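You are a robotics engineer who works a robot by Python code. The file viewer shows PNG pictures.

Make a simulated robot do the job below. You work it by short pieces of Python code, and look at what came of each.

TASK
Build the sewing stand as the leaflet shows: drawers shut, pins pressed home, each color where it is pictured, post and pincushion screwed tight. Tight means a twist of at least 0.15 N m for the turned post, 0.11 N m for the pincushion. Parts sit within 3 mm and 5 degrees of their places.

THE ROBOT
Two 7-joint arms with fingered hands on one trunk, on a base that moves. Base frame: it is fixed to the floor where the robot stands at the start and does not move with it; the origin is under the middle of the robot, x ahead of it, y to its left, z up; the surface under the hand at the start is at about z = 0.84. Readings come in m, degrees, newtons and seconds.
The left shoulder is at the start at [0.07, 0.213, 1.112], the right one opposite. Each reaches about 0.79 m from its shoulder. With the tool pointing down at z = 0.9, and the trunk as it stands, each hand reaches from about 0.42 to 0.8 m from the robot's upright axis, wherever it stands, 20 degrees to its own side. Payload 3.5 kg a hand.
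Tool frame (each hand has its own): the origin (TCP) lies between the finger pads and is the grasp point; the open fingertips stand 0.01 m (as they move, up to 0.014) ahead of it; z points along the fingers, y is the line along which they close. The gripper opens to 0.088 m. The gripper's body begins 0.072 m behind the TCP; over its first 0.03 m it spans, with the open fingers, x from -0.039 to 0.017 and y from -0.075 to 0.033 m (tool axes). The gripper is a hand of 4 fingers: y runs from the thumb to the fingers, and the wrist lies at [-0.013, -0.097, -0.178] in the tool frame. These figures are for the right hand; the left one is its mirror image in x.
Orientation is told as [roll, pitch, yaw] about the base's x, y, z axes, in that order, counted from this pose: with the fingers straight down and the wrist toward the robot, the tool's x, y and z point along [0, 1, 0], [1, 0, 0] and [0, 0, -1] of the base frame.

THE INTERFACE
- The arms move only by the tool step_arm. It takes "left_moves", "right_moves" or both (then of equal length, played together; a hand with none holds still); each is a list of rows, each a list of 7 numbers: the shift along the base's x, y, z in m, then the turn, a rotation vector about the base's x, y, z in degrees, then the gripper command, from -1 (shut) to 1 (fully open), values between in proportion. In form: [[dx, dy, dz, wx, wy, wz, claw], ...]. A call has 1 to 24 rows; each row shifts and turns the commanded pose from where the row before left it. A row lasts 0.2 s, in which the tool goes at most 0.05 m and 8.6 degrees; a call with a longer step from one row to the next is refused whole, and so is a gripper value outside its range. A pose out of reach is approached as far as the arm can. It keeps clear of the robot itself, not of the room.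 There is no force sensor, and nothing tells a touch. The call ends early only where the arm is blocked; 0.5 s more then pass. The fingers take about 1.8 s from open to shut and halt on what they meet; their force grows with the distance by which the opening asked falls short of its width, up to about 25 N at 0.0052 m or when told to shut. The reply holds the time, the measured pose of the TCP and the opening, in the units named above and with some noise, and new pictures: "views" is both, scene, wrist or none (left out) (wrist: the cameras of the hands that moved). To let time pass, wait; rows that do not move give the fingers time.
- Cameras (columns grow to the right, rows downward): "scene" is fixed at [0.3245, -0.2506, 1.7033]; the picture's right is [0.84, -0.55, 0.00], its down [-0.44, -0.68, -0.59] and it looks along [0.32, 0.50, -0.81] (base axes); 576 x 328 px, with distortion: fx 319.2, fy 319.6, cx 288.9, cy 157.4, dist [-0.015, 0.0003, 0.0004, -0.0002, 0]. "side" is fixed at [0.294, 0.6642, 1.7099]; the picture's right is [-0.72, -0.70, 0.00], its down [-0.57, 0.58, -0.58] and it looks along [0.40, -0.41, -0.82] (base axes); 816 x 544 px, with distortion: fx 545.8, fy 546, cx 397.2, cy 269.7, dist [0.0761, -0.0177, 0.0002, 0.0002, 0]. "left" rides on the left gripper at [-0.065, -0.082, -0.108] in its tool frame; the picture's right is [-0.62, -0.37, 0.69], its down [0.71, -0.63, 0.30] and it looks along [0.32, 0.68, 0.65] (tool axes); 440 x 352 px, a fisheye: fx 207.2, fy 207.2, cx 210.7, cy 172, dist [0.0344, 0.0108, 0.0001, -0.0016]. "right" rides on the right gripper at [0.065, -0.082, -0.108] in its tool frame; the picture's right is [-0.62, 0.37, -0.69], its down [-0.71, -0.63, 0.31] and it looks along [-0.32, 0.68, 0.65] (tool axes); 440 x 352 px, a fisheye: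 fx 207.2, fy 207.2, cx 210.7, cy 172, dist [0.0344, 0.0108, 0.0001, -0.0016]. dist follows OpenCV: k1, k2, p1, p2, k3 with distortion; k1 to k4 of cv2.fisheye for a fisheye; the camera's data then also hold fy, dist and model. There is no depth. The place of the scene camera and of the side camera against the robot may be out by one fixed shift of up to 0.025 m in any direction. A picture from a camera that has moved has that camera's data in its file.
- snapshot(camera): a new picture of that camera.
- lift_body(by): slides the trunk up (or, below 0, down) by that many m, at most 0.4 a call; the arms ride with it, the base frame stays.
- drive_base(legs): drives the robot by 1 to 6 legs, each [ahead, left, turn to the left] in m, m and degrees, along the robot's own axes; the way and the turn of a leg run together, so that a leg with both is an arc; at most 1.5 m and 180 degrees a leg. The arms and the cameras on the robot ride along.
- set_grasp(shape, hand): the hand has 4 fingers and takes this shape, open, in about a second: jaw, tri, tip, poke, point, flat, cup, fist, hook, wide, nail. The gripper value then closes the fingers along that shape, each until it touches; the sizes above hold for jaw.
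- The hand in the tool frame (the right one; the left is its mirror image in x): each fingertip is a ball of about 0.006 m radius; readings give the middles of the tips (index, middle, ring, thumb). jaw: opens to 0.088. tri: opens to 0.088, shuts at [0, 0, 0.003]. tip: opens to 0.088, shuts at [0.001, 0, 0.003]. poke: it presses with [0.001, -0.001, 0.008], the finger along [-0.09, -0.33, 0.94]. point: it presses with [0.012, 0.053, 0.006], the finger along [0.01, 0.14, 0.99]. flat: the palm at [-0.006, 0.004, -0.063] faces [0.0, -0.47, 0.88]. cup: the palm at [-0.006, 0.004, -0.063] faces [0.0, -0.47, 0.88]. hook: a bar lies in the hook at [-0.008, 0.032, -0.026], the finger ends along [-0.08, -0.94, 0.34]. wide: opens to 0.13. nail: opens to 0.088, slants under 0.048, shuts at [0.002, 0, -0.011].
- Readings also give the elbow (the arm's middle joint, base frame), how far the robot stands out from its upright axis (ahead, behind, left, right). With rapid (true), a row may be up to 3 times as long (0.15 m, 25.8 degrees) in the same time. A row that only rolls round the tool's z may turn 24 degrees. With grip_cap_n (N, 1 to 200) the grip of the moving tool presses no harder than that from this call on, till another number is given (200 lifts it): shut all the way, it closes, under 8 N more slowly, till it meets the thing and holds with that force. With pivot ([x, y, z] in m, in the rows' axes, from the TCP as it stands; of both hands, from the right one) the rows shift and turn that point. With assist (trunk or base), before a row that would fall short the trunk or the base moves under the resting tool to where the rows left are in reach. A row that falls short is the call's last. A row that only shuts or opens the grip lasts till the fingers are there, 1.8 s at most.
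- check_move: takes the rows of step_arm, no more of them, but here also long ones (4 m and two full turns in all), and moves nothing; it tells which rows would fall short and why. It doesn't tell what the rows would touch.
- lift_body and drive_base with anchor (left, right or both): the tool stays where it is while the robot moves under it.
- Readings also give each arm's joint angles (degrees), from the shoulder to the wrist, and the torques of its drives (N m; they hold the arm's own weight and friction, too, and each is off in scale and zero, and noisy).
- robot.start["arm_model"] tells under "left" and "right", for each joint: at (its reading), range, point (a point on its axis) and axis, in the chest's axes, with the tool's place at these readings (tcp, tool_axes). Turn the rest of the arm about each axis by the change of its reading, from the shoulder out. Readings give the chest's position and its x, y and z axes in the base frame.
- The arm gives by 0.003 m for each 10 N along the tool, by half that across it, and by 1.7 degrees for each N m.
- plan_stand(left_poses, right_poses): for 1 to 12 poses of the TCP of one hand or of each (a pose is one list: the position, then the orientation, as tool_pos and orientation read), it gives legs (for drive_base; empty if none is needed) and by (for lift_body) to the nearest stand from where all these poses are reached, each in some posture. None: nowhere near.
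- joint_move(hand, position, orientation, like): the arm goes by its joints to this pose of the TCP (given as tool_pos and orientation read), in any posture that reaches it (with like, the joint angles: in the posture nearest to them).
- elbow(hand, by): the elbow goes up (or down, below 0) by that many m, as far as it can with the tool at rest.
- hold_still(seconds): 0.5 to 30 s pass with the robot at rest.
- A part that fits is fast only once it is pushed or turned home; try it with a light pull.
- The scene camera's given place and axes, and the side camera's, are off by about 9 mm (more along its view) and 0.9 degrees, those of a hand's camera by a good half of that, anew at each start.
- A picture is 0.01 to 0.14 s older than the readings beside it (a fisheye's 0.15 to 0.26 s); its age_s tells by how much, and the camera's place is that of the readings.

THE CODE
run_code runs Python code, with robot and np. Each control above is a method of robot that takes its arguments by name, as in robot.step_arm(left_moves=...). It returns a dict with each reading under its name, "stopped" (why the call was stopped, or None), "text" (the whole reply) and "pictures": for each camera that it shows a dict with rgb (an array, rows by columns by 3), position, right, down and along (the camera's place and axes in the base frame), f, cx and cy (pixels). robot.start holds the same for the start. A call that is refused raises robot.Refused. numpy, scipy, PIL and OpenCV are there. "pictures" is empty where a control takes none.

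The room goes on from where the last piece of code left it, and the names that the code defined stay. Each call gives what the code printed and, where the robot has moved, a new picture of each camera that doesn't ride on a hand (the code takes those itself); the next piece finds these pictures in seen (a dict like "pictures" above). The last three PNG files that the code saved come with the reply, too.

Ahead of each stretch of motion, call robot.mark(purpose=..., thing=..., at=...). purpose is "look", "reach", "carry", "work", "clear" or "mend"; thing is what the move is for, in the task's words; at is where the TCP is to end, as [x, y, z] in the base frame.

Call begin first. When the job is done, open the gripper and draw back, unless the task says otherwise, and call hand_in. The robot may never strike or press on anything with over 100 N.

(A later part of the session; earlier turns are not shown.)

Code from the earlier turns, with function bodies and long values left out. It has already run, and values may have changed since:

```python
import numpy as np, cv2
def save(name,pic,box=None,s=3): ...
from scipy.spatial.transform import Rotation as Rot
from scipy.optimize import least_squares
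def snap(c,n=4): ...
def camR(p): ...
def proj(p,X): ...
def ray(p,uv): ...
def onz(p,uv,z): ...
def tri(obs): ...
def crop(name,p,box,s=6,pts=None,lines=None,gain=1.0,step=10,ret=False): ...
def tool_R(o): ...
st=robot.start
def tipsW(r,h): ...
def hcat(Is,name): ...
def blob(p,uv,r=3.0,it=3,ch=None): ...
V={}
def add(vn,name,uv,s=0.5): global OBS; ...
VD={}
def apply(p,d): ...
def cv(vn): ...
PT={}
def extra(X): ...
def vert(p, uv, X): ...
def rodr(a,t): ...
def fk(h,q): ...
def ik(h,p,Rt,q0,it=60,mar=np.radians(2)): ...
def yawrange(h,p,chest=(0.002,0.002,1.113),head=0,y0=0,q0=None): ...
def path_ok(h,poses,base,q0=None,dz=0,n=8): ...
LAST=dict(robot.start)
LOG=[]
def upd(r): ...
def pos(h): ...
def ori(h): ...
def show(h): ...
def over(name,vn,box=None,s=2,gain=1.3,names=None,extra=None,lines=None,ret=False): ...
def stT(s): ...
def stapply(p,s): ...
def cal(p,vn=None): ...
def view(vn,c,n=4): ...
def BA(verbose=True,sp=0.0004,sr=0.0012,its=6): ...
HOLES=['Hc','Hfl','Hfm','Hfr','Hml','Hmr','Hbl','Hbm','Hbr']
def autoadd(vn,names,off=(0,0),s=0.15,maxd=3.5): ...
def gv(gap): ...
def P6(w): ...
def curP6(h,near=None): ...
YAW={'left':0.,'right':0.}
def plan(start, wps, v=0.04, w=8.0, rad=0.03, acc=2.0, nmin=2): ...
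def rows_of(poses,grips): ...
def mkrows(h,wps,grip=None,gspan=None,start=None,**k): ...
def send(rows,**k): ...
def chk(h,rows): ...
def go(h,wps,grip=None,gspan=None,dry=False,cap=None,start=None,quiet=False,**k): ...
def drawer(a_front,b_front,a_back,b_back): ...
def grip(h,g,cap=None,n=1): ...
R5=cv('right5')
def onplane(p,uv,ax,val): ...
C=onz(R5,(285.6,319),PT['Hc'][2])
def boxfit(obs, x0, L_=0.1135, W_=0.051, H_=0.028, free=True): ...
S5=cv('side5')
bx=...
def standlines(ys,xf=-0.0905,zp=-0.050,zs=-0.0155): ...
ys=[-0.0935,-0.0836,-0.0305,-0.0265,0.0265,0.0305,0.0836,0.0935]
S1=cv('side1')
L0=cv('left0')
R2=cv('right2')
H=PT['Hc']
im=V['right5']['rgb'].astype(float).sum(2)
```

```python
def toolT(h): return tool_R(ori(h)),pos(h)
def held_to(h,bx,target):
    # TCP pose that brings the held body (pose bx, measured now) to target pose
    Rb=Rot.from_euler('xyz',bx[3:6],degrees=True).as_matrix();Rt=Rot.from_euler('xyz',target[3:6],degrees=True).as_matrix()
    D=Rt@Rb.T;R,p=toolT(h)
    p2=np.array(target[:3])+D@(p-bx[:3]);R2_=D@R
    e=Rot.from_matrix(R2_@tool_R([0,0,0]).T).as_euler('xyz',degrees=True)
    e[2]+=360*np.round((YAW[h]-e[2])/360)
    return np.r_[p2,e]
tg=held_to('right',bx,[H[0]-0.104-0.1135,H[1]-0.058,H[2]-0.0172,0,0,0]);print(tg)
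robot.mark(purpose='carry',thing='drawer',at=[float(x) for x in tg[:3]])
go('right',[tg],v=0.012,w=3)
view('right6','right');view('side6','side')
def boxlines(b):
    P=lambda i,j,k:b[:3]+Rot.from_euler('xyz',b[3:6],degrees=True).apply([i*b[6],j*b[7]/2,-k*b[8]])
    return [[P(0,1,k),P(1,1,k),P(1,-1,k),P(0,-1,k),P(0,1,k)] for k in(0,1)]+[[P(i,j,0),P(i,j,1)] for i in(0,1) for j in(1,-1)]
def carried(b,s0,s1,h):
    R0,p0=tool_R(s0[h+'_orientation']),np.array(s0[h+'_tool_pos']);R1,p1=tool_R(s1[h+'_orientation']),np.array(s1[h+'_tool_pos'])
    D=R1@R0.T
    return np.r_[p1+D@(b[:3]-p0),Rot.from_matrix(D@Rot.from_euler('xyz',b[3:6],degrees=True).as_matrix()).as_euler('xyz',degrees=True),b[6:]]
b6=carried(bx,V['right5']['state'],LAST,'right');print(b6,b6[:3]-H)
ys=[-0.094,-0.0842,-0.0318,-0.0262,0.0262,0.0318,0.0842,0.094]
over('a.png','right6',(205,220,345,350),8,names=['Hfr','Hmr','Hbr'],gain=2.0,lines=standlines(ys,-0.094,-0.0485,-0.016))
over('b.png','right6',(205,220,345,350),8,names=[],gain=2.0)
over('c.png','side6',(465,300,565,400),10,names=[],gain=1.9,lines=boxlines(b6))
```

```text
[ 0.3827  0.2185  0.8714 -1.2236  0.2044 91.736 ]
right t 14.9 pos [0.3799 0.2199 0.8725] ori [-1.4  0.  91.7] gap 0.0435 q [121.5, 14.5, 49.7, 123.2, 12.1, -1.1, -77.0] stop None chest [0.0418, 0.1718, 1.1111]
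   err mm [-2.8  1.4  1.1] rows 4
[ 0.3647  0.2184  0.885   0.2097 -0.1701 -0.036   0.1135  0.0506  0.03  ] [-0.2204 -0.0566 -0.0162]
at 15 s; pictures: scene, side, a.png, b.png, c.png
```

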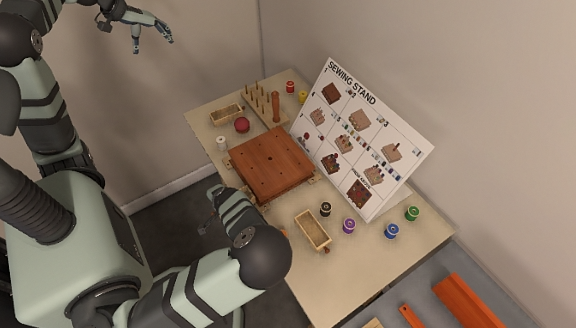

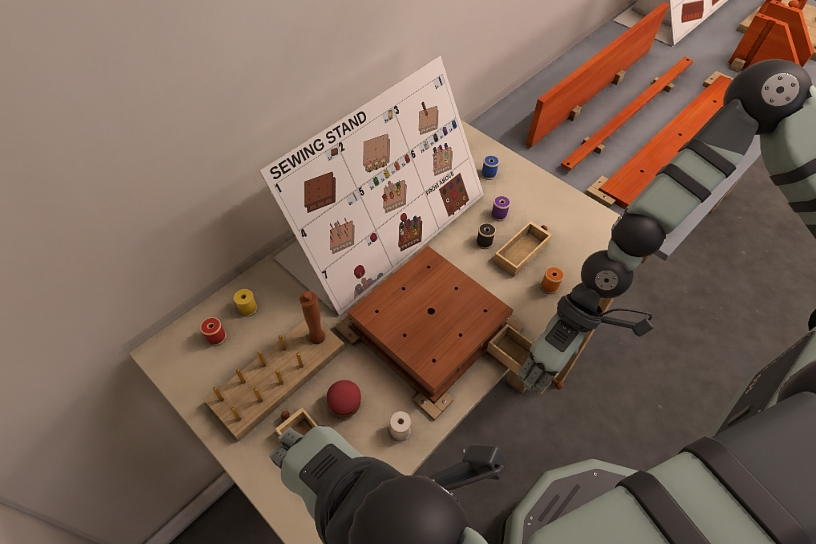

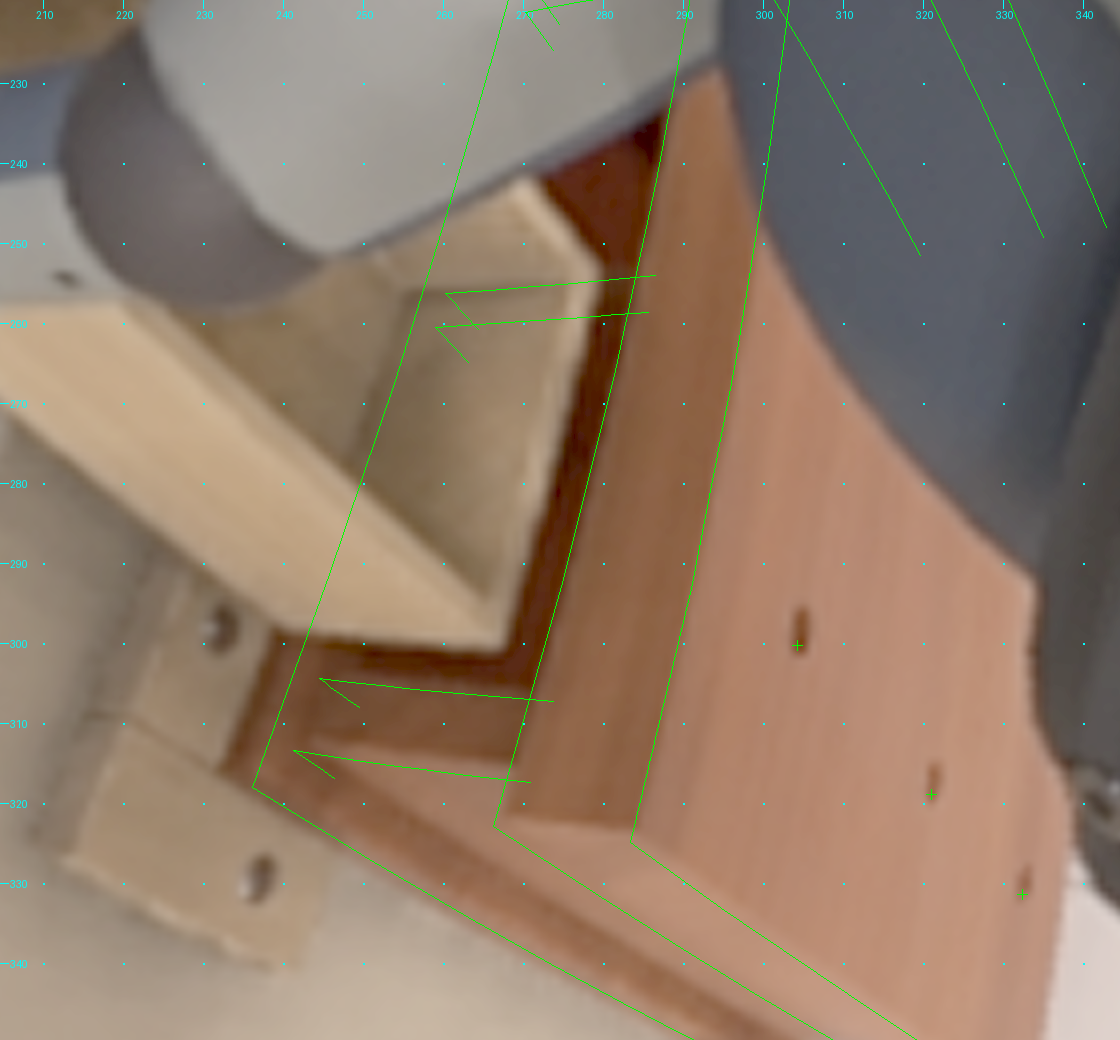

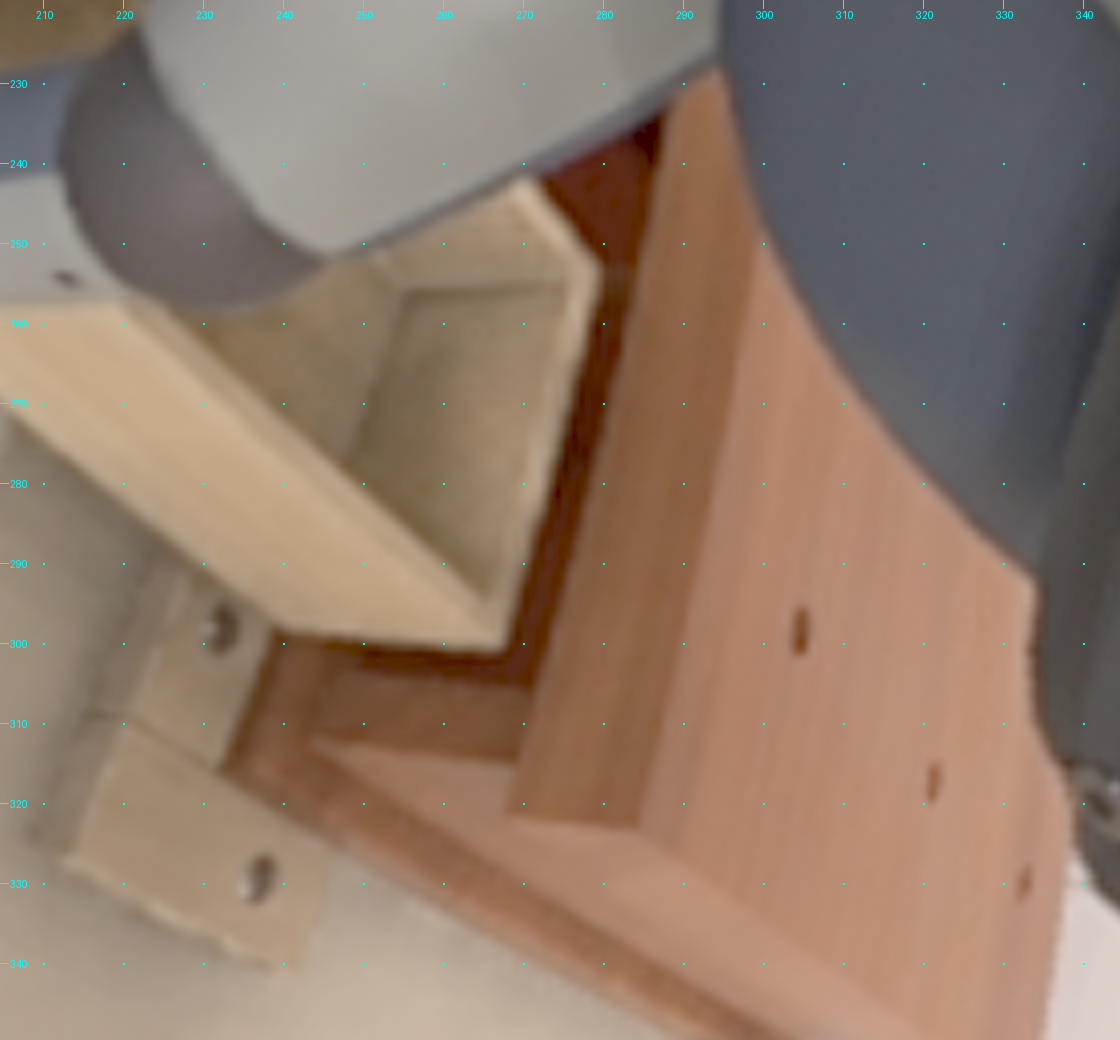

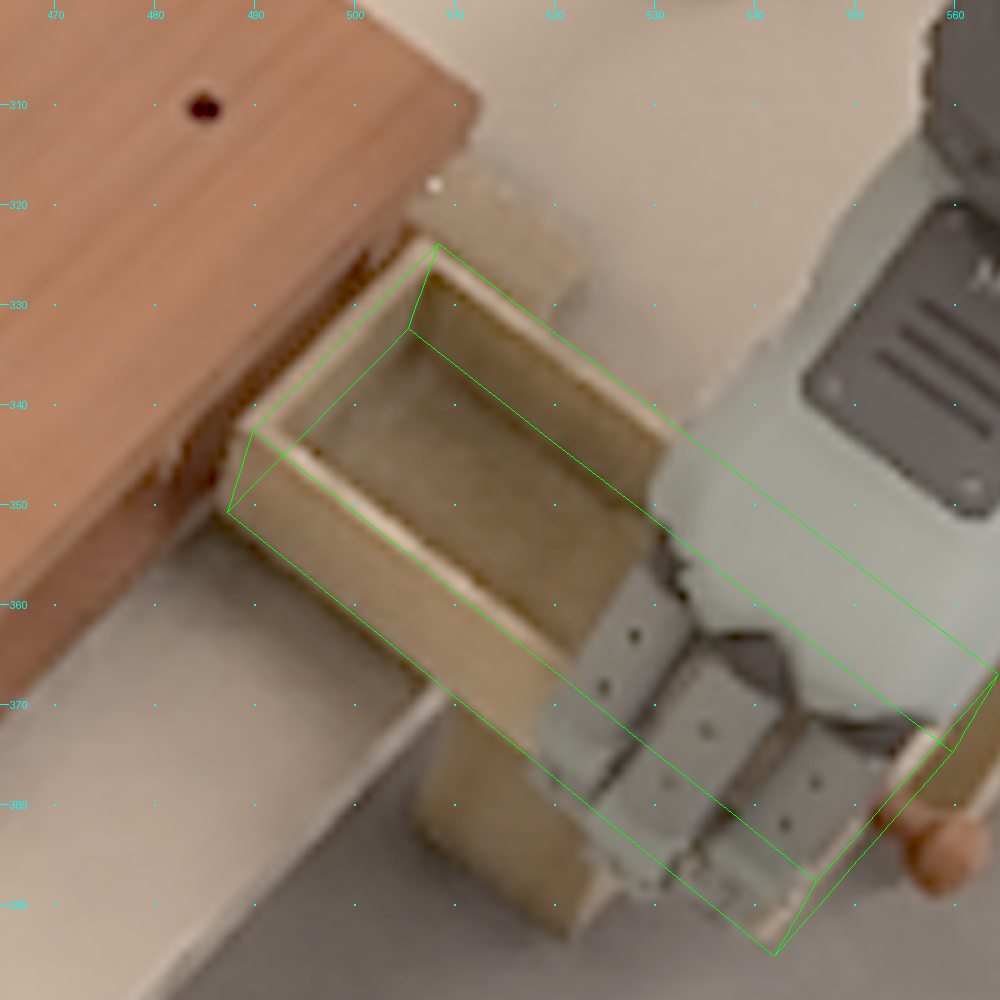

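```python
def cam_in_tool(p,R,t):
    return R.T@(p['position']-t),camR(p)@R
for vn in ['right1','right2','right3','right4','right5','right6']:
    p=V[vn];s=p['state'] if 'state' in p else st
    a,B=cam_in_tool(p,tool_R(s['right_orientation']),np.array(s['right_tool_pos']));print(vn,a,B[2],p['age_s'])
print([robot.snapshot(camera='right')['pictures']['right']['position'] for i in range(3)])
for l in LOG:
    q=np.radians(l['right_joint angles']);x,R,_,_=fk('right',q);A=np.array(l['chest axes']).T
    print(l['time'],(np.array(l['right_tool_pos'])-(np.array(l['chest position'])+A@x))*1000,l['chest position'],l['robot x, y, heading'],l['left_tool_pos'])
```

```text
right1 [ 0.0664 -0.0835 -0.1072] [-0.325   0.6816  0.6556] 0.231
right2 [ 0.0665 -0.0823 -0.1091] [-0.3236  0.6823  0.6556] 0.215
right3 [ 0.0659 -0.0804 -0.1094] [-0.3249  0.6829  0.6543] 0.209
right4 [ 0.0659 -0.0804 -0.1095] [-0.3248  0.6826  0.6546] 0.202
right5 [ 0.0669 -0.081  -0.1093] [-0.3228  0.6849  0.6533] 0.202
right6 [ 0.0639 -0.0812 -0.1073] [-0.3244  0.6837  0.6537] 0.23
[array([0.3158, 0.1368, 0.9782]), array([0.3158, 0.1368, 0.9782]), array([0.3158, 0.1368, 0.9782])]
2.2 [ 4.3156  0.5396 -1.7497] [0.0418, 0.1713, 1.1123] [0.0406, 0.1692, -0.2] [0.4195, 0.6093, 1.1806]
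6.2 [ 2.3034  1.9493 -1.4142] [0.0426, 0.1701, 1.1112] [0.0406, 0.1691, -0.2] [0.42, 0.6087, 1.1814]
7.6 [ 0.8213  0.4984 -2.1407] [0.0426, 0.17, 1.1112] [0.0406, 0.1691, -0.2] [0.4199, 0.6087, 1.1814]
9.3 [ 1.6559  0.5831 -1.3036] [0.0426, 0.1701, 1.1112] [0.0406, 0.1691, -0.2] [0.42, 0.6087, 1.1814]
13.6 [ 3.7624 -0.1154 -0.7714] [0.0418, 0.1717, 1.1111] [0.0406, 0.1691, -0.2] [0.4209, 0.6089, 1.1792]
14.9 [0.855  1.5812 0.6632] [0.0418, 0.1718, 1.1111] [0.0406, 0.1691, -0.2] [0.4208, 0.609, 1.1792]
at 15 s; pictures: none, as the robot has not moved
```

```python
for n,uv,s in [('Hfr',blob(V['right6'],(304.6,298.4),3.5,ch=0),.15),('Hmr',blob(V['right6'],(321.3,317.3),3,ch=0),.2),('Hbr',(332.5,330),.25),('Cfr',(284.3,323),.5),('sc1',(236.7,329.2),.5),('sc2',(231.8,298.2),.5)]: add('right6',n,uv,s)
BA(sp=0.001,sr=0.002)
R5=cv('right5');R6=cv('right6');S6=cv('side6');H=PT['Hc']
for xf in(-0.092,-0.094):
    print(xf,[ (onplane(R6,uv,0,H[0]+xf)-H).round(4).tolist() for uv in[(242.7,311.8),(245,302.5),(268,315),(270,305.2),(281,253.3)]])
b6=boxfit([(R6,(1,-1,0),(267.8,301.2),.4),(R6,(1,1,0),(280,253),.4),(R6,(1,-1,1),(239.5,298.6),.7),(R6,(0,-1,1),(154.5,224.8),.7),(R6,(0,-1,0),(179.8,220),.8),(R6,(0,1,0),(211.8,169.4),.8),
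 (S6,(1,1,0),(488.2,342),.5),(S6,(1,-1,0),(507,323),.5),(S6,(0,1,1),(540.8,403.6),.6),(S6,(1,1,1),(486,349.7),.6)],b6[:6],W_=.0507,H_=.030)
over('a.png','right6',(145,155,245,260),6,names=[],gain=1.5,lines=boxlines(b6))
```

```text
rms 0.52 Hc [0.5856 0.2758 0.9008] sd mm [0.81 0.64 0.77] pitch [ 0.066 -0.     0.   ]
scene [-7.2 -1.7 -9.4] [-0.24 -0.04 -0.04] sd [2.7 2.4 1.6] [0.13 0.16 0.12]
side [-0.7  5.9  0. ] [ 0.18  0.33 -0.21] sd [2.1 2.  1.6] [0.12 0.12 0.11]
left [-2.3 -3.3 -2. ] [ 0.1   0.47 -0.2 ] sd [0.7 0.7 1.1] [0.14 0.13 0.11]
right [ 4.   4.7 -2.3] [ 0.35 -0.25  0.09] sd [0.5 0.5 0.8] [0.1 0.1 0.1]
stands {0: array([-0.0006, -0.0002,  0.0011])}
  vd right2 [-0.69  0.7   0.7 ] [0.03 0.   0.11]
  vd right3 [-0.12 -0.17 -0.51] [0.   0.01 0.  ]
  vd right5 [ 0.01 -0.54  0.63] [ 0.07  0.01 -0.05]
  vd right6 [-0.57  0.52 -0.64] [-0.05 -0.03  0.01]
-0.092 [[-0.092, -0.0934, -0.0492], [-0.092, -0.0833, -0.0504], [-0.092, -0.0934, -0.0209], [-0.092, -0.0836, -0.0217], [-0.092, -0.025, -0.0242]]
-0.094 [[-0.094, -0.094, -0.0477], [-0.094, -0.084, -0.0489], [-0.094, -0.0939, -0.0197], [-0.094, -0.0843, -0.0205], [-0.094, -0.0263, -0.023]]
box [ 0.3685  0.2193  0.88   -0.3483 -1.1273 -0.6256  0.1138  0.0514  0.0325] 
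 sd [0.0003 0.0005 0.0007 0.5329 0.3438 0.242  0.0003 0.0003 0.0006] 
 res [ -0.3  -1.7   0.1  -0.1  -1.1  -0.3  -2.3  -0.5  -1.2  -2.4  -0.1  -1.4  -0.4  -0.6   0.   -0.1  -3.4 -13.9  -1.4   0.9   0.8   1.8   1.2]
  back (1, 1, 0) [0.4825 0.2438 0.8821] [-0.103  -0.032  -0.0188]
  back (1, -1, 0) [0.482  0.1924 0.8824] [-0.1036 -0.0834 -0.0185]
  back (1, 1, 1) [0.4832 0.2436 0.8496] [-0.1024 -0.0322 -0.0513]
  back (1, -1, 1) [0.4826 0.1922 0.8499] [-0.103  -0.0836 -0.051 ]
at 15 s; pictures: a.png
```

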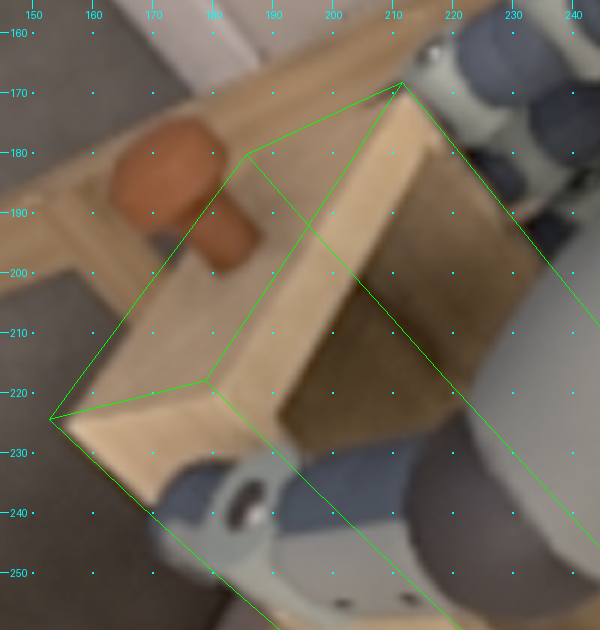

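```python
b6=boxfit([(R6,(1,-1,0),(267.8,301.2),.4),(R6,(1,1,0),(280,253),.4),(R6,(1,-1,1),(239.5,298.6),.7),(R6,(0,-1,1),(155,225.3),.5),(R6,(0,-1,0),(180.2,220.3),.6),(R6,(0,1,0),(212,169.6),.7),
 (S6,(1,1,0),(488.2,342),.5),(S6,(1,-1,0),(507,323),.5),(S6,(0,1,1),(540.8,393.5),.6),(S6,(1,1,1),(486,349.7),.6)],b6[:6],W_=.0507,H_=.030)
```

```text
box [ 0.3687  0.2174  0.8821 -0.1945 -0.0582  0.1513  0.1135  0.0509  0.0303] 
 sd [0.0003 0.0004 0.0006 0.4963 0.3084 0.215  0.0003 0.0003 0.0006] 
 res [-0.3 -1.1 -0.6  0.8  1.2 -0.1 -0.7  0.4 -0.   0.1  0.8 -0.8  0.5 -0.8 -0.1 -0.4 -0.6  0.2  0.   0.2 -0.1  0.4  0.1]
  back (1, 1, 0) [0.4821 0.2431 0.8821] [-0.1035 -0.0327 -0.0187]
  back (1, -1, 0) [0.4822 0.1922 0.8823] [-0.1033 -0.0835 -0.0185]
  back (1, 1, 1) [0.4821 0.243  0.8519] [-0.1034 -0.0328 -0.049 ]
  back (1, -1, 1) [0.4823 0.1921 0.852 ] [-0.1033 -0.0836 -0.0488]
at 15 s; pictures: none, as the robot has not moved
```

```python
def rel(h,ds,**k):
    # waypoints as offsets (dx,dy,dz[,droll,dpitch,dyaw]) from the commanded pose
    s=curP6(h);w=[s+np.r_[d,np.zeros(6-len(d))] for d in ds]
    return go(h,w,start=s,**k)
robot.mark(purpose='work',thing='drawer',at=[0.45,0.2185,0.873])
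rel('right',[(0.001,0,0.0013),(0.018,0,0.0013)],v=0.004,rad=0.001,acc=1)
view('right7','right');view('side7','side')
hcat([over('','right7',(145,155,345,350),4,names=[],gain=1.7,ret=True),over('','side7',(455,300,565,410),7,names=[],gain=1.7,ret=True)],'a.png')
```

```text
right t 16.5 pos [0.3973 0.2189 0.8734] ori [-1.3  0.1 91.8] gap 0.0392 q [121.2, 14.5, 49.2, 119.6, 11.6, -4.6, -78.2] stop None chest [0.041, 0.1715, 1.1117]
   err mm [-0.6 -1.  -0.4] rows 6
at 16 s; pictures: scene, side, a.png
```

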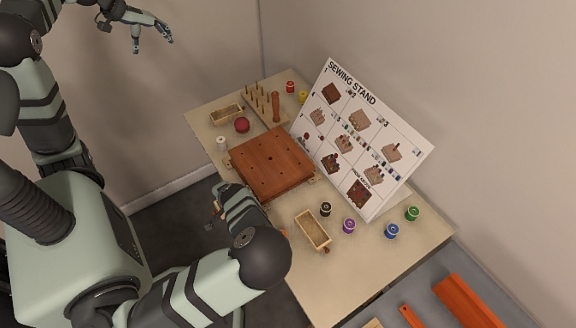

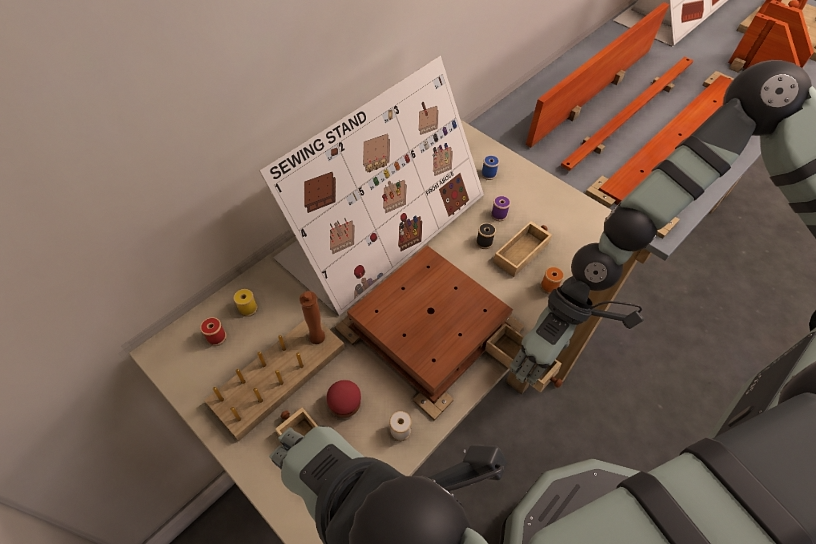

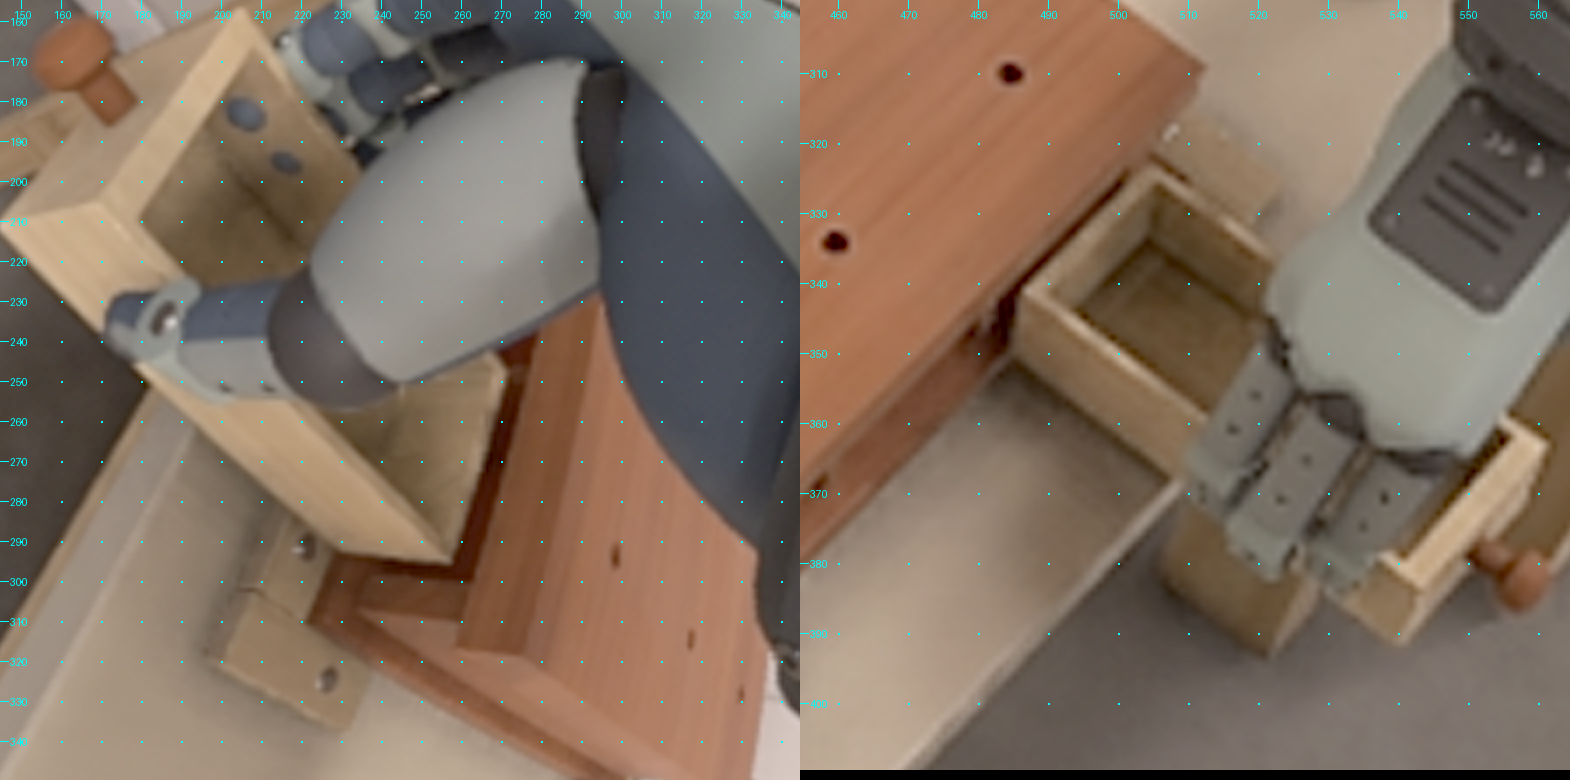

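```python
def stand_shift(va,vb,names=HOLES):
    a,b=cv(va),cv(vb);out=[]
    for n in names:
        uv=proj(a,PT[n])[0];r=4.5 if n=='Hc' else 2.6
        ua=blob(V[va],uv,r,ch=0);ub=blob(V[vb],uv,r,ch=0)
        out.append((onz(b,ub,PT[n][2])-onz(a,ua,PT[n][2]))[:2]*1000)
    return np.array(out).round(2)
print(stand_shift('side6','side7'))
print(LAST['right_fingertips'])
over('a.png','right7',(190,235,310,345),10,names=[],gain=2.0)
over('b.png','right7',(135,145,225,235),8,names=[],gain=1.5)
over('c.png','side7',(465,300,570,400),10,names=[],gain=1.9)
```

```text
[[ 0.81  0.07]
 [ 0.67 -0.16]
 [ 0.91 -0.12]
 [ 0.8  -0.1 ]
 [ 0.58  0.21]
 [ 1.13  0.12]
 [ 0.66  0.31]
 [ 0.77  0.26]
 [ 0.78  0.26]]
[[0.0052, 0.0238, 0.0036], [-0.0082, 0.025, 0.0026], [-0.0238, 0.026, 0.0002], [0.001, -0.0279, 0.0018]]
at 16 s; pictures: a.png, b.png, c.png
```

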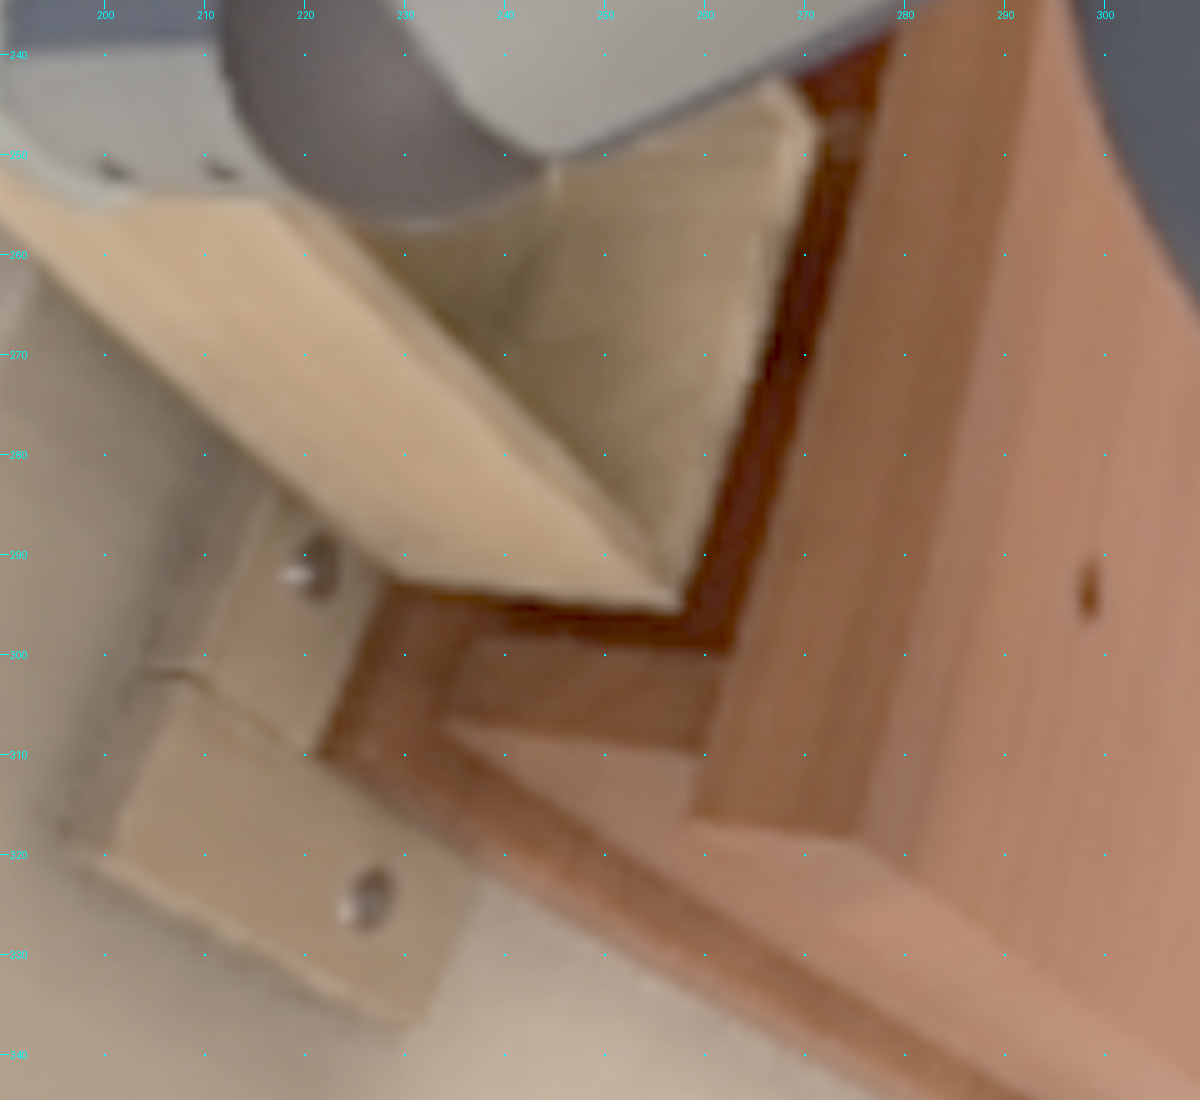

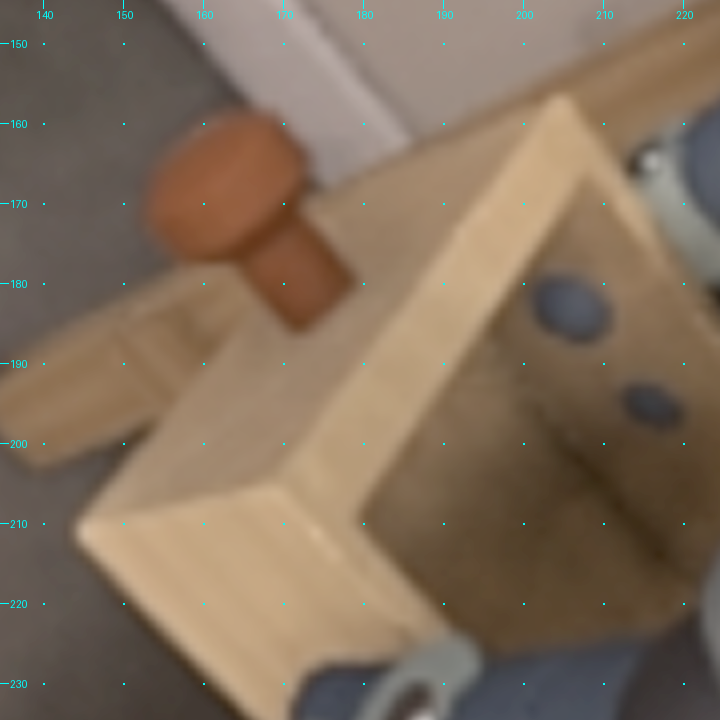

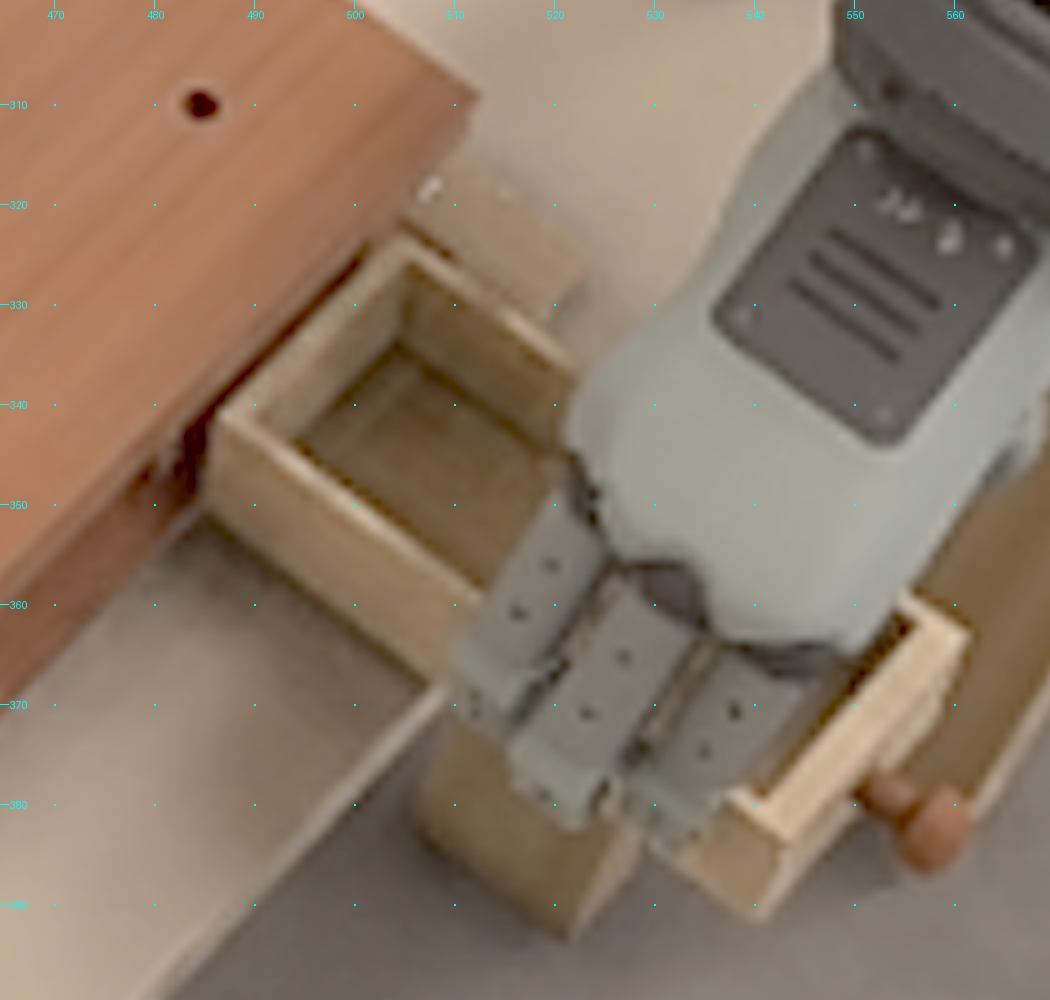

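```python
SH=np.array([0.0008,0.0001,0])
def pnp(vn,obs,sp=0.001,sr=0.002):
    VD.pop(vn,None);p=cv(vn)
    def f(d): 
        q=apply(p,d);return np.r_[np.concatenate([(proj(q,X)[0]-uv)/s for X,uv,s in obs]),d[:3]/sp,d[3:]/sr]
    s=least_squares(f,np.zeros(6),x_scale=.001,loss='soft_l1',f_scale=2);VD[vn]=s.x
    print('pnp',vn,(s.x[:3]*1000).round(2),np.degrees(s.x[3:]).round(2),'res',s.fun[:-6].round(1))
    return cv(vn)
R7=pnp('right7',[(PT['Hfr']+SH,blob(V['right7'],(298.5,293.6),3.5,ch=0),.15),(PT['Hmr']+SH,blob(V['right7'],(317.2,314.3),3,ch=0),.2),(PT['Hbr']+SH,blob(V['right7'],(329.8,328.2),2.5,ch=0),.25),(PT['Cfr']+SH,(275.6,318.4),.5),(PT['sc1'],(226.2,324.5),.5),(PT['sc2'],(220.5,291.3),.5)])
S7=cv('side7');H=PT['Hc']+SH
b7=boxfit([(R7,(1,-1,0),(257.8,295.8),.4),(R7,(1,1,0),(271.8,248),.4),(R7,(1,-1,1),(228.8,292.3),.5),(R7,(0,-1,1),(143.7,210.8),.4),(R7,(0,-1,0),(169.3,204.8),.5),(R7,(0,1,0),(204.7,156),.5),
 (S7,(1,1,0),(486.2,340.5),.5),(S7,(1,-1,0),(504.8,322.6),.5),(S7,(0,1,1),(540.3,391.6),.6),(S7,(0,1,0),(542.8,383.7),.5),(S7,(0,-1,0),(561.8,362.8),.5),(S7,(1,1,1),(484.4,349.3),.6)],b6[:6],W_=.0507,H_=.030)
print('(offsets above are from the unshifted Hc)')
for xf in(-0.100,-0.101,-0.102): print(xf,'plate corner top/bottom',onplane(R7,(226,311.3),0,H[0]+xf)-H,onplane(R7,(221.3,310),0,H[0]+xf)-H)
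for xf in(-0.092,-0.094,-0.096): print(xf,[ (onplane(R7,uv,0,H[0]+xf)-H).round(4).tolist() for uv in[(233.8,307),(236.5,298),(259,309.6),(261,300),(274,246),(273.5,250.3)]])
C=onz(R7,(275.6,318.4),H[2]);print(C-H,vert(R7,(258.6,316.3),C))
print(tri([(R7,(233.8,307)),(R5,(247.7,310)),(R6,(242.7,311.8))]))
```

```text
pnp right7 [ 0.63 -0.36  0.11] [-0.01 -0.01 -0.01] res [ 0.5 -1.  -0.4 -0.  -0.3  0.7 -0.7 -0.1  0.2  0.6  0.3  2.3]
box [ 0.3725  0.2181  0.8863  0.0731  3.2376 -0.0837  0.1136  0.0503  0.03  ] 
 sd [0.0002 0.0003 0.0004 0.4131 0.235  0.1666 0.0003 0.0003 0.0005] 
 res [-0.4 -0.3 -0.7  0.1  1.7  0.5 -1.4  0.2 -0.1  0.3  1.6 -0.5  0.6  0.5  0.  -0.4 -0.9  0.4  0.3 -0.2 -1.4  0.7  0.8  0.5  0.2 -0.9  0. ]
  back (1, 1, 0) [0.486  0.2431 0.8799] [-0.0996 -0.0327 -0.021 ]
  back (1, -1, 0) [0.4859 0.1927 0.8798] [-0.0997 -0.083  -0.021 ]
  back (1, 1, 1) [0.4843 0.2431 0.8499] [-0.1013 -0.0327 -0.0509]
  back (1, -1, 1) [0.4842 0.1928 0.8498] [-0.1014 -0.083  -0.051 ]
(offsets above are from the unshifted Hc)
-0.1 plate corner top/bottom [-0.1    -0.1013 -0.0485] [-0.1    -0.1009 -0.0544]
-0.101 plate corner top/bottom [-0.101  -0.1015 -0.0476] [-0.101  -0.1012 -0.0535]
-0.102 plate corner top/bottom [-0.102  -0.1018 -0.0468] [-0.102  -0.1014 -0.0526]
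-0.092 [[-0.092, -0.0935, -0.0485], [-0.092, -0.084, -0.0493], [-0.092, -0.0929, -0.021], [-0.092, -0.0837, -0.022], [-0.092, -0.0243, -0.0243], [-0.092, -0.0298, -0.0236]]
-0.094 [[-0.094, -0.0941, -0.0468], [-0.094, -0.0848, -0.0477], [-0.094, -0.0935, -0.0197], [-0.094, -0.0845, -0.0207], [-0.094, -0.0258, -0.023], [-0.094, -0.0312, -0.0223]]
-0.096 [[-0.096, -0.0947, -0.0452], [-0.096, -0.0855, -0.046], [-0.096, -0.0941, -0.0184], [-0.096, -0.0852, -0.0194], [-0.096, -0.0273, -0.0216], [-0.096, -0.0326, -0.0209]]
[-0.098  -0.1007  0.    ] (np.float64(0.8853), np.float64(0.0001))
(array([0.505 , 0.1854, 0.8433]), [array([-0.3,  0.2]), array([ 0.1, -0.4]), array([0.1, 0.2])])
at 16 s; pictures: none, as the robot has not moved
```

```python
def held_delta(h,vn,bx,target):
    # shift/turn of the commanded pose that takes the held body from bx to target (both from pictures)
    Rb=Rot.from_euler('xyz',bx[3:6],degrees=True).as_matrix();Rt=Rot.from_euler('xyz',target[3:6],degrees=True).as_matrix()
    D=Rt@Rb.T;R,p=toolT(h)
    p2=np.array(target[:3])+D@(p-bx[:3])
    e=Rot.from_matrix(D@R@tool_R([0,0,0]).T).as_euler('xyz',degrees=True)
    d=e-ori(h);d[2]=(d[2]+180)%360-180
    return np.r_[p2-p,d]
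Ld=0.1135
def dtarget(xb,y,zb,pitch=0.0):
    # xb,zb: back bottom edge against the stand's middle hole
    R=Rot.from_euler('y',pitch,degrees=True);o=np.array([H[0]+xb,H[1]+y,H[2]+zb])-R.apply([Ld,0,-0.030])
    return np.r_[o,0,pitch,0]
w=[held_delta('right','',b7,dtarget(*a)) for a in [(-0.105,-0.058,-0.050,3),(-0.1045,-0.058,-0.044,0.5),(-0.0995,-0.058,-0.044,0.5),(-0.0995,-0.058,-0.0470,0.5)]]
print(np.array(w))
robot.mark(purpose='mend',thing='drawer',at=[float(x) for x in pos('right')+w[-1][:3]])
rel('right',w,v=0.003,w=1.5,rad=0.001,acc=1,cap=8)
print(LAST['right_fingertips'])
view('right8','right');view('side8','side')
over('a.png','right8',(190,235,310,345),10,names=[],gain=2.0)
over('b.png','right8',(135,145,225,235),8,names=[],gain=1.5)
over('c.png','side8',(465,300,570,400),10,names=[],gain=1.9)
```

```text
[[-0.0029 -0.0002  0.0006 -0.2351  0.0808  0.0871]
 [-0.0033 -0.0002  0.0028 -2.7337  0.1629  0.0774]
 [ 0.0017 -0.0002  0.0028 -2.7337  0.1629  0.0774]
 [ 0.0017 -0.0002 -0.0002 -2.7337  0.1629  0.0774]]
right t 17.9 pos [0.3976 0.2193 0.875 ] ori [-3.8  0.4 91.9] gap 0.0403 q [122.1, 13.9, 49.1, 120.9, 11.9, -1.9, -78.6] stop None chest [0.0408, 0.1716, 1.1118]
   err mm [-1.4  0.6  1.8] rows 6
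[[0.0052, 0.0238, 0.0036], [-0.0082, 0.025, 0.0026], [-0.023, 0.0251, 0.0011], [-0.0003, -0.0287, 0.0018]]
at 18 s; pictures: scene, side, a.png, b.png, c.png
```

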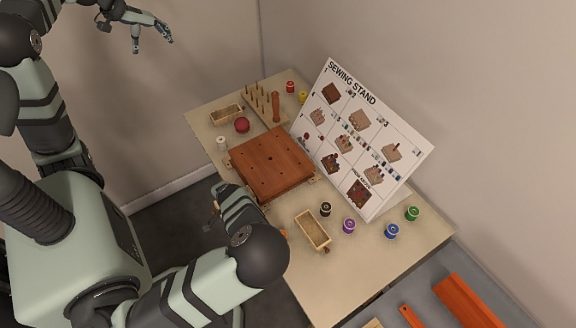

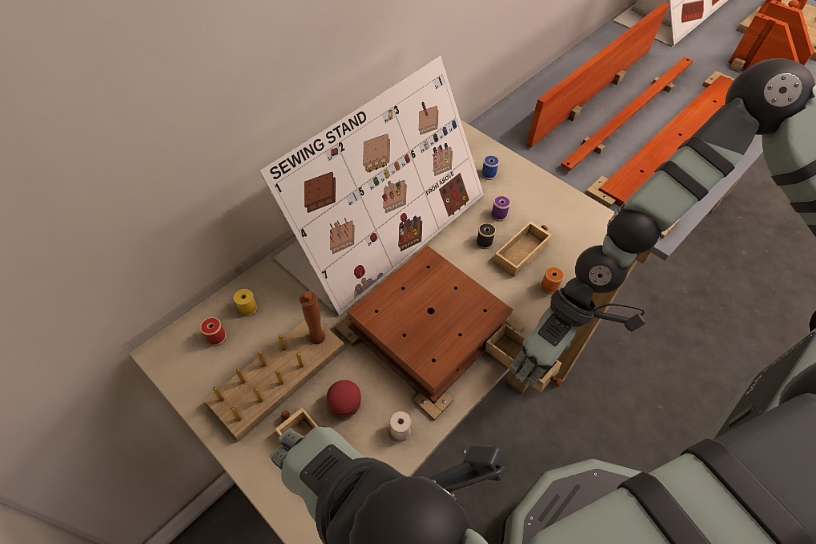

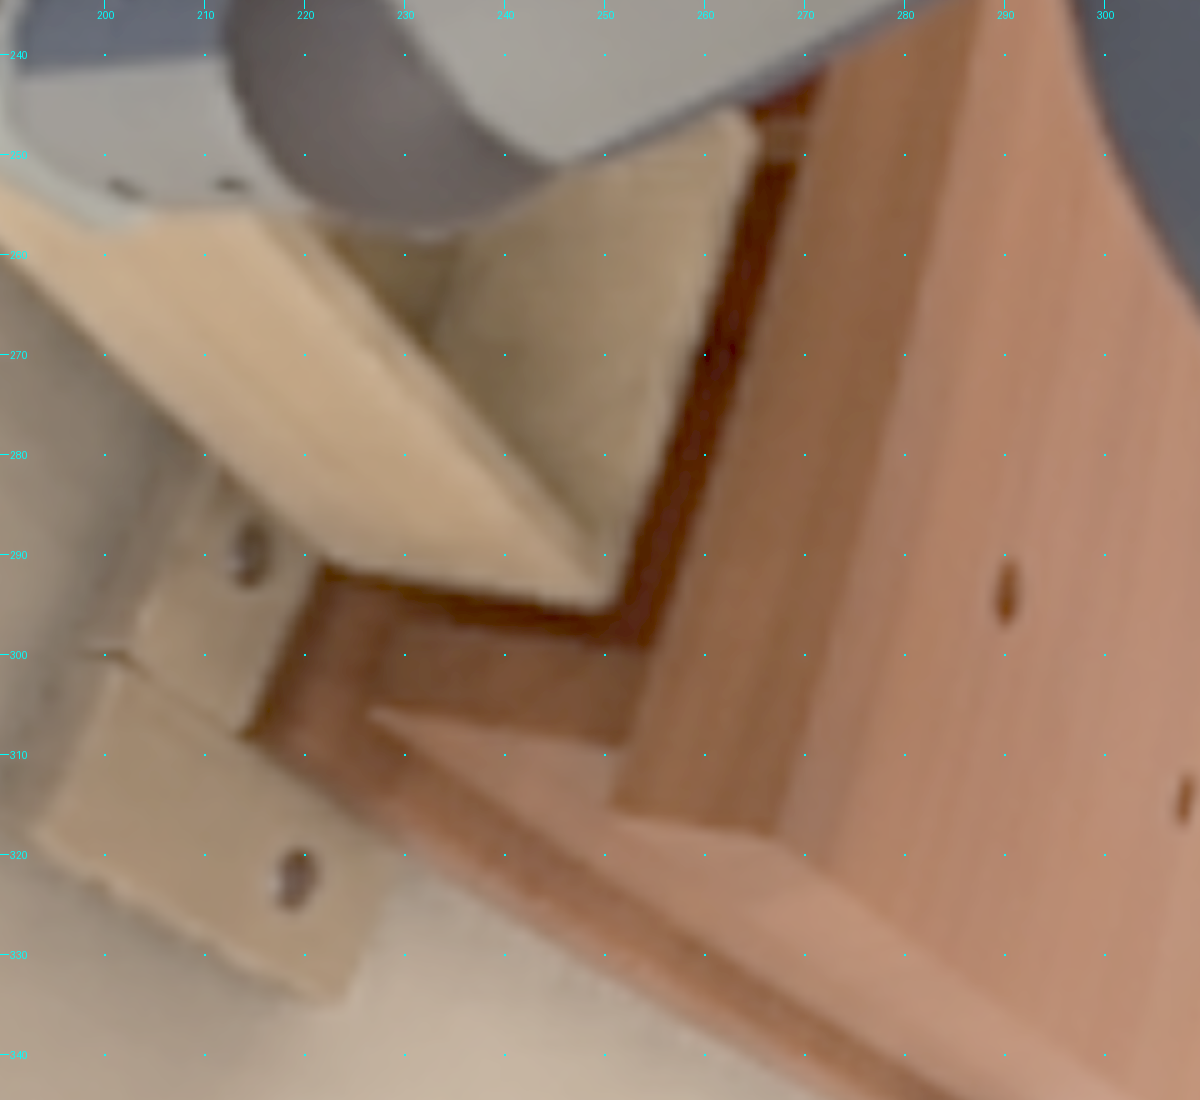

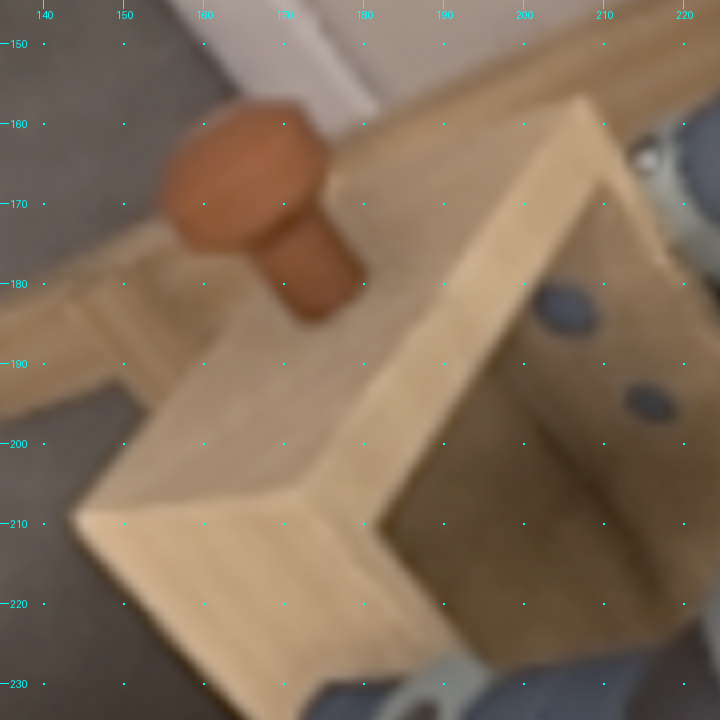

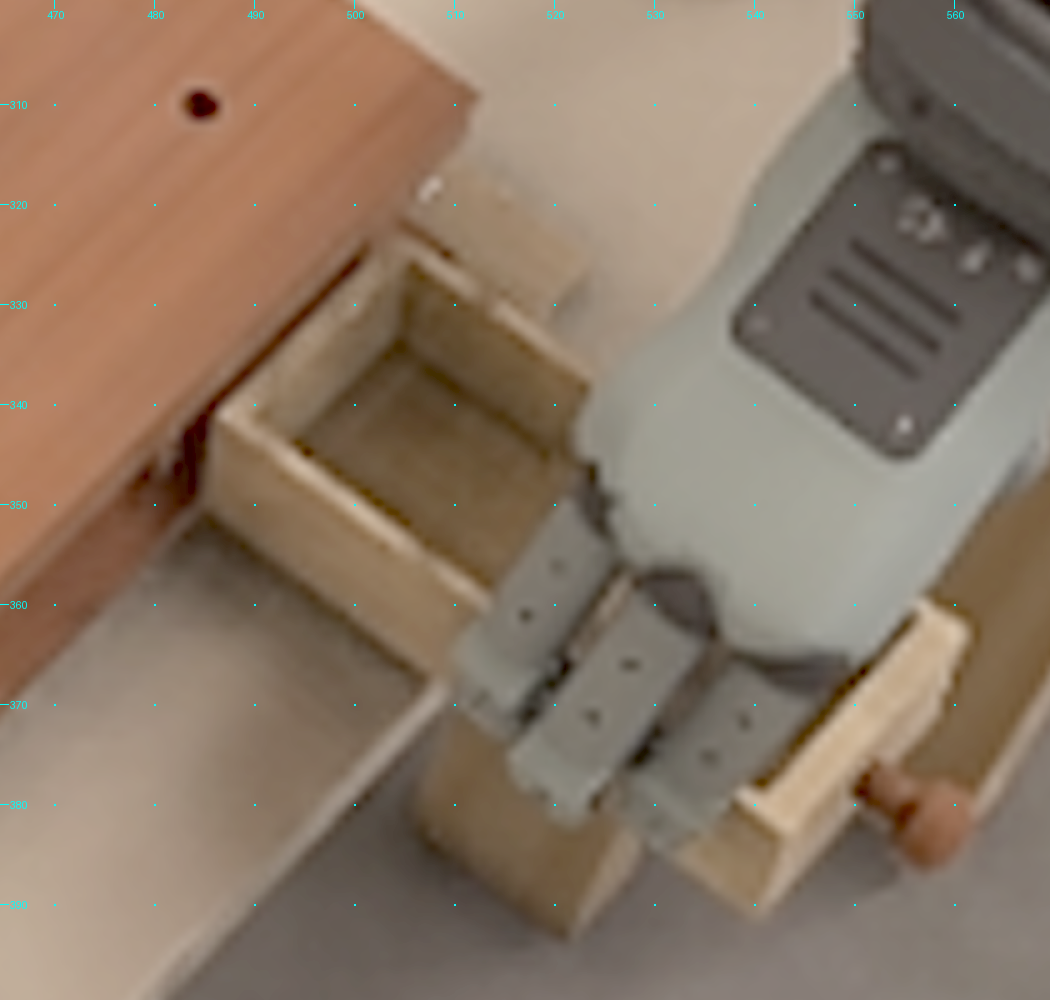

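```python
robot.mark(purpose='mend',thing='drawer',at=[0.39,0.219,0.877])
rel('right',[(-0.008,0,0.0005),(-0.008,0,0.002,-3,0,0)],v=0.004,w=1.5,rad=0.001,acc=1,cap=11)
print(LAST['right_fingertips'])
view('right9','right');view('side9','side')
over('a.png','right9',(190,235,310,345),10,names=[],gain=2.0)
over('b.png','right9',(135,145,225,235),8,names=[],gain=1.5)
over('c.png','side9',(465,300,570,400),10,names=[],gain=1.9)
```

```text
right t 19.3 pos [0.3931 0.2178 0.874 ] ori [-7.   0.4 92.1] gap 0.0377 q [123.3, 13.5, 49.2, 124.3, 12.2, 3.3, -79.3] stop None chest [0.0433, 0.1726, 1.111]
   err mm [ 3.5 -1.5 -3. ] rows 5
[[0.0043, 0.0233, 0.0028], [-0.0085, 0.0244, 0.0028], [-0.023, 0.0251, 0.0011], [-0.0007, -0.029, 0.0021]]
at 19 s; pictures: scene, side, a.png, b.png, c.png
```

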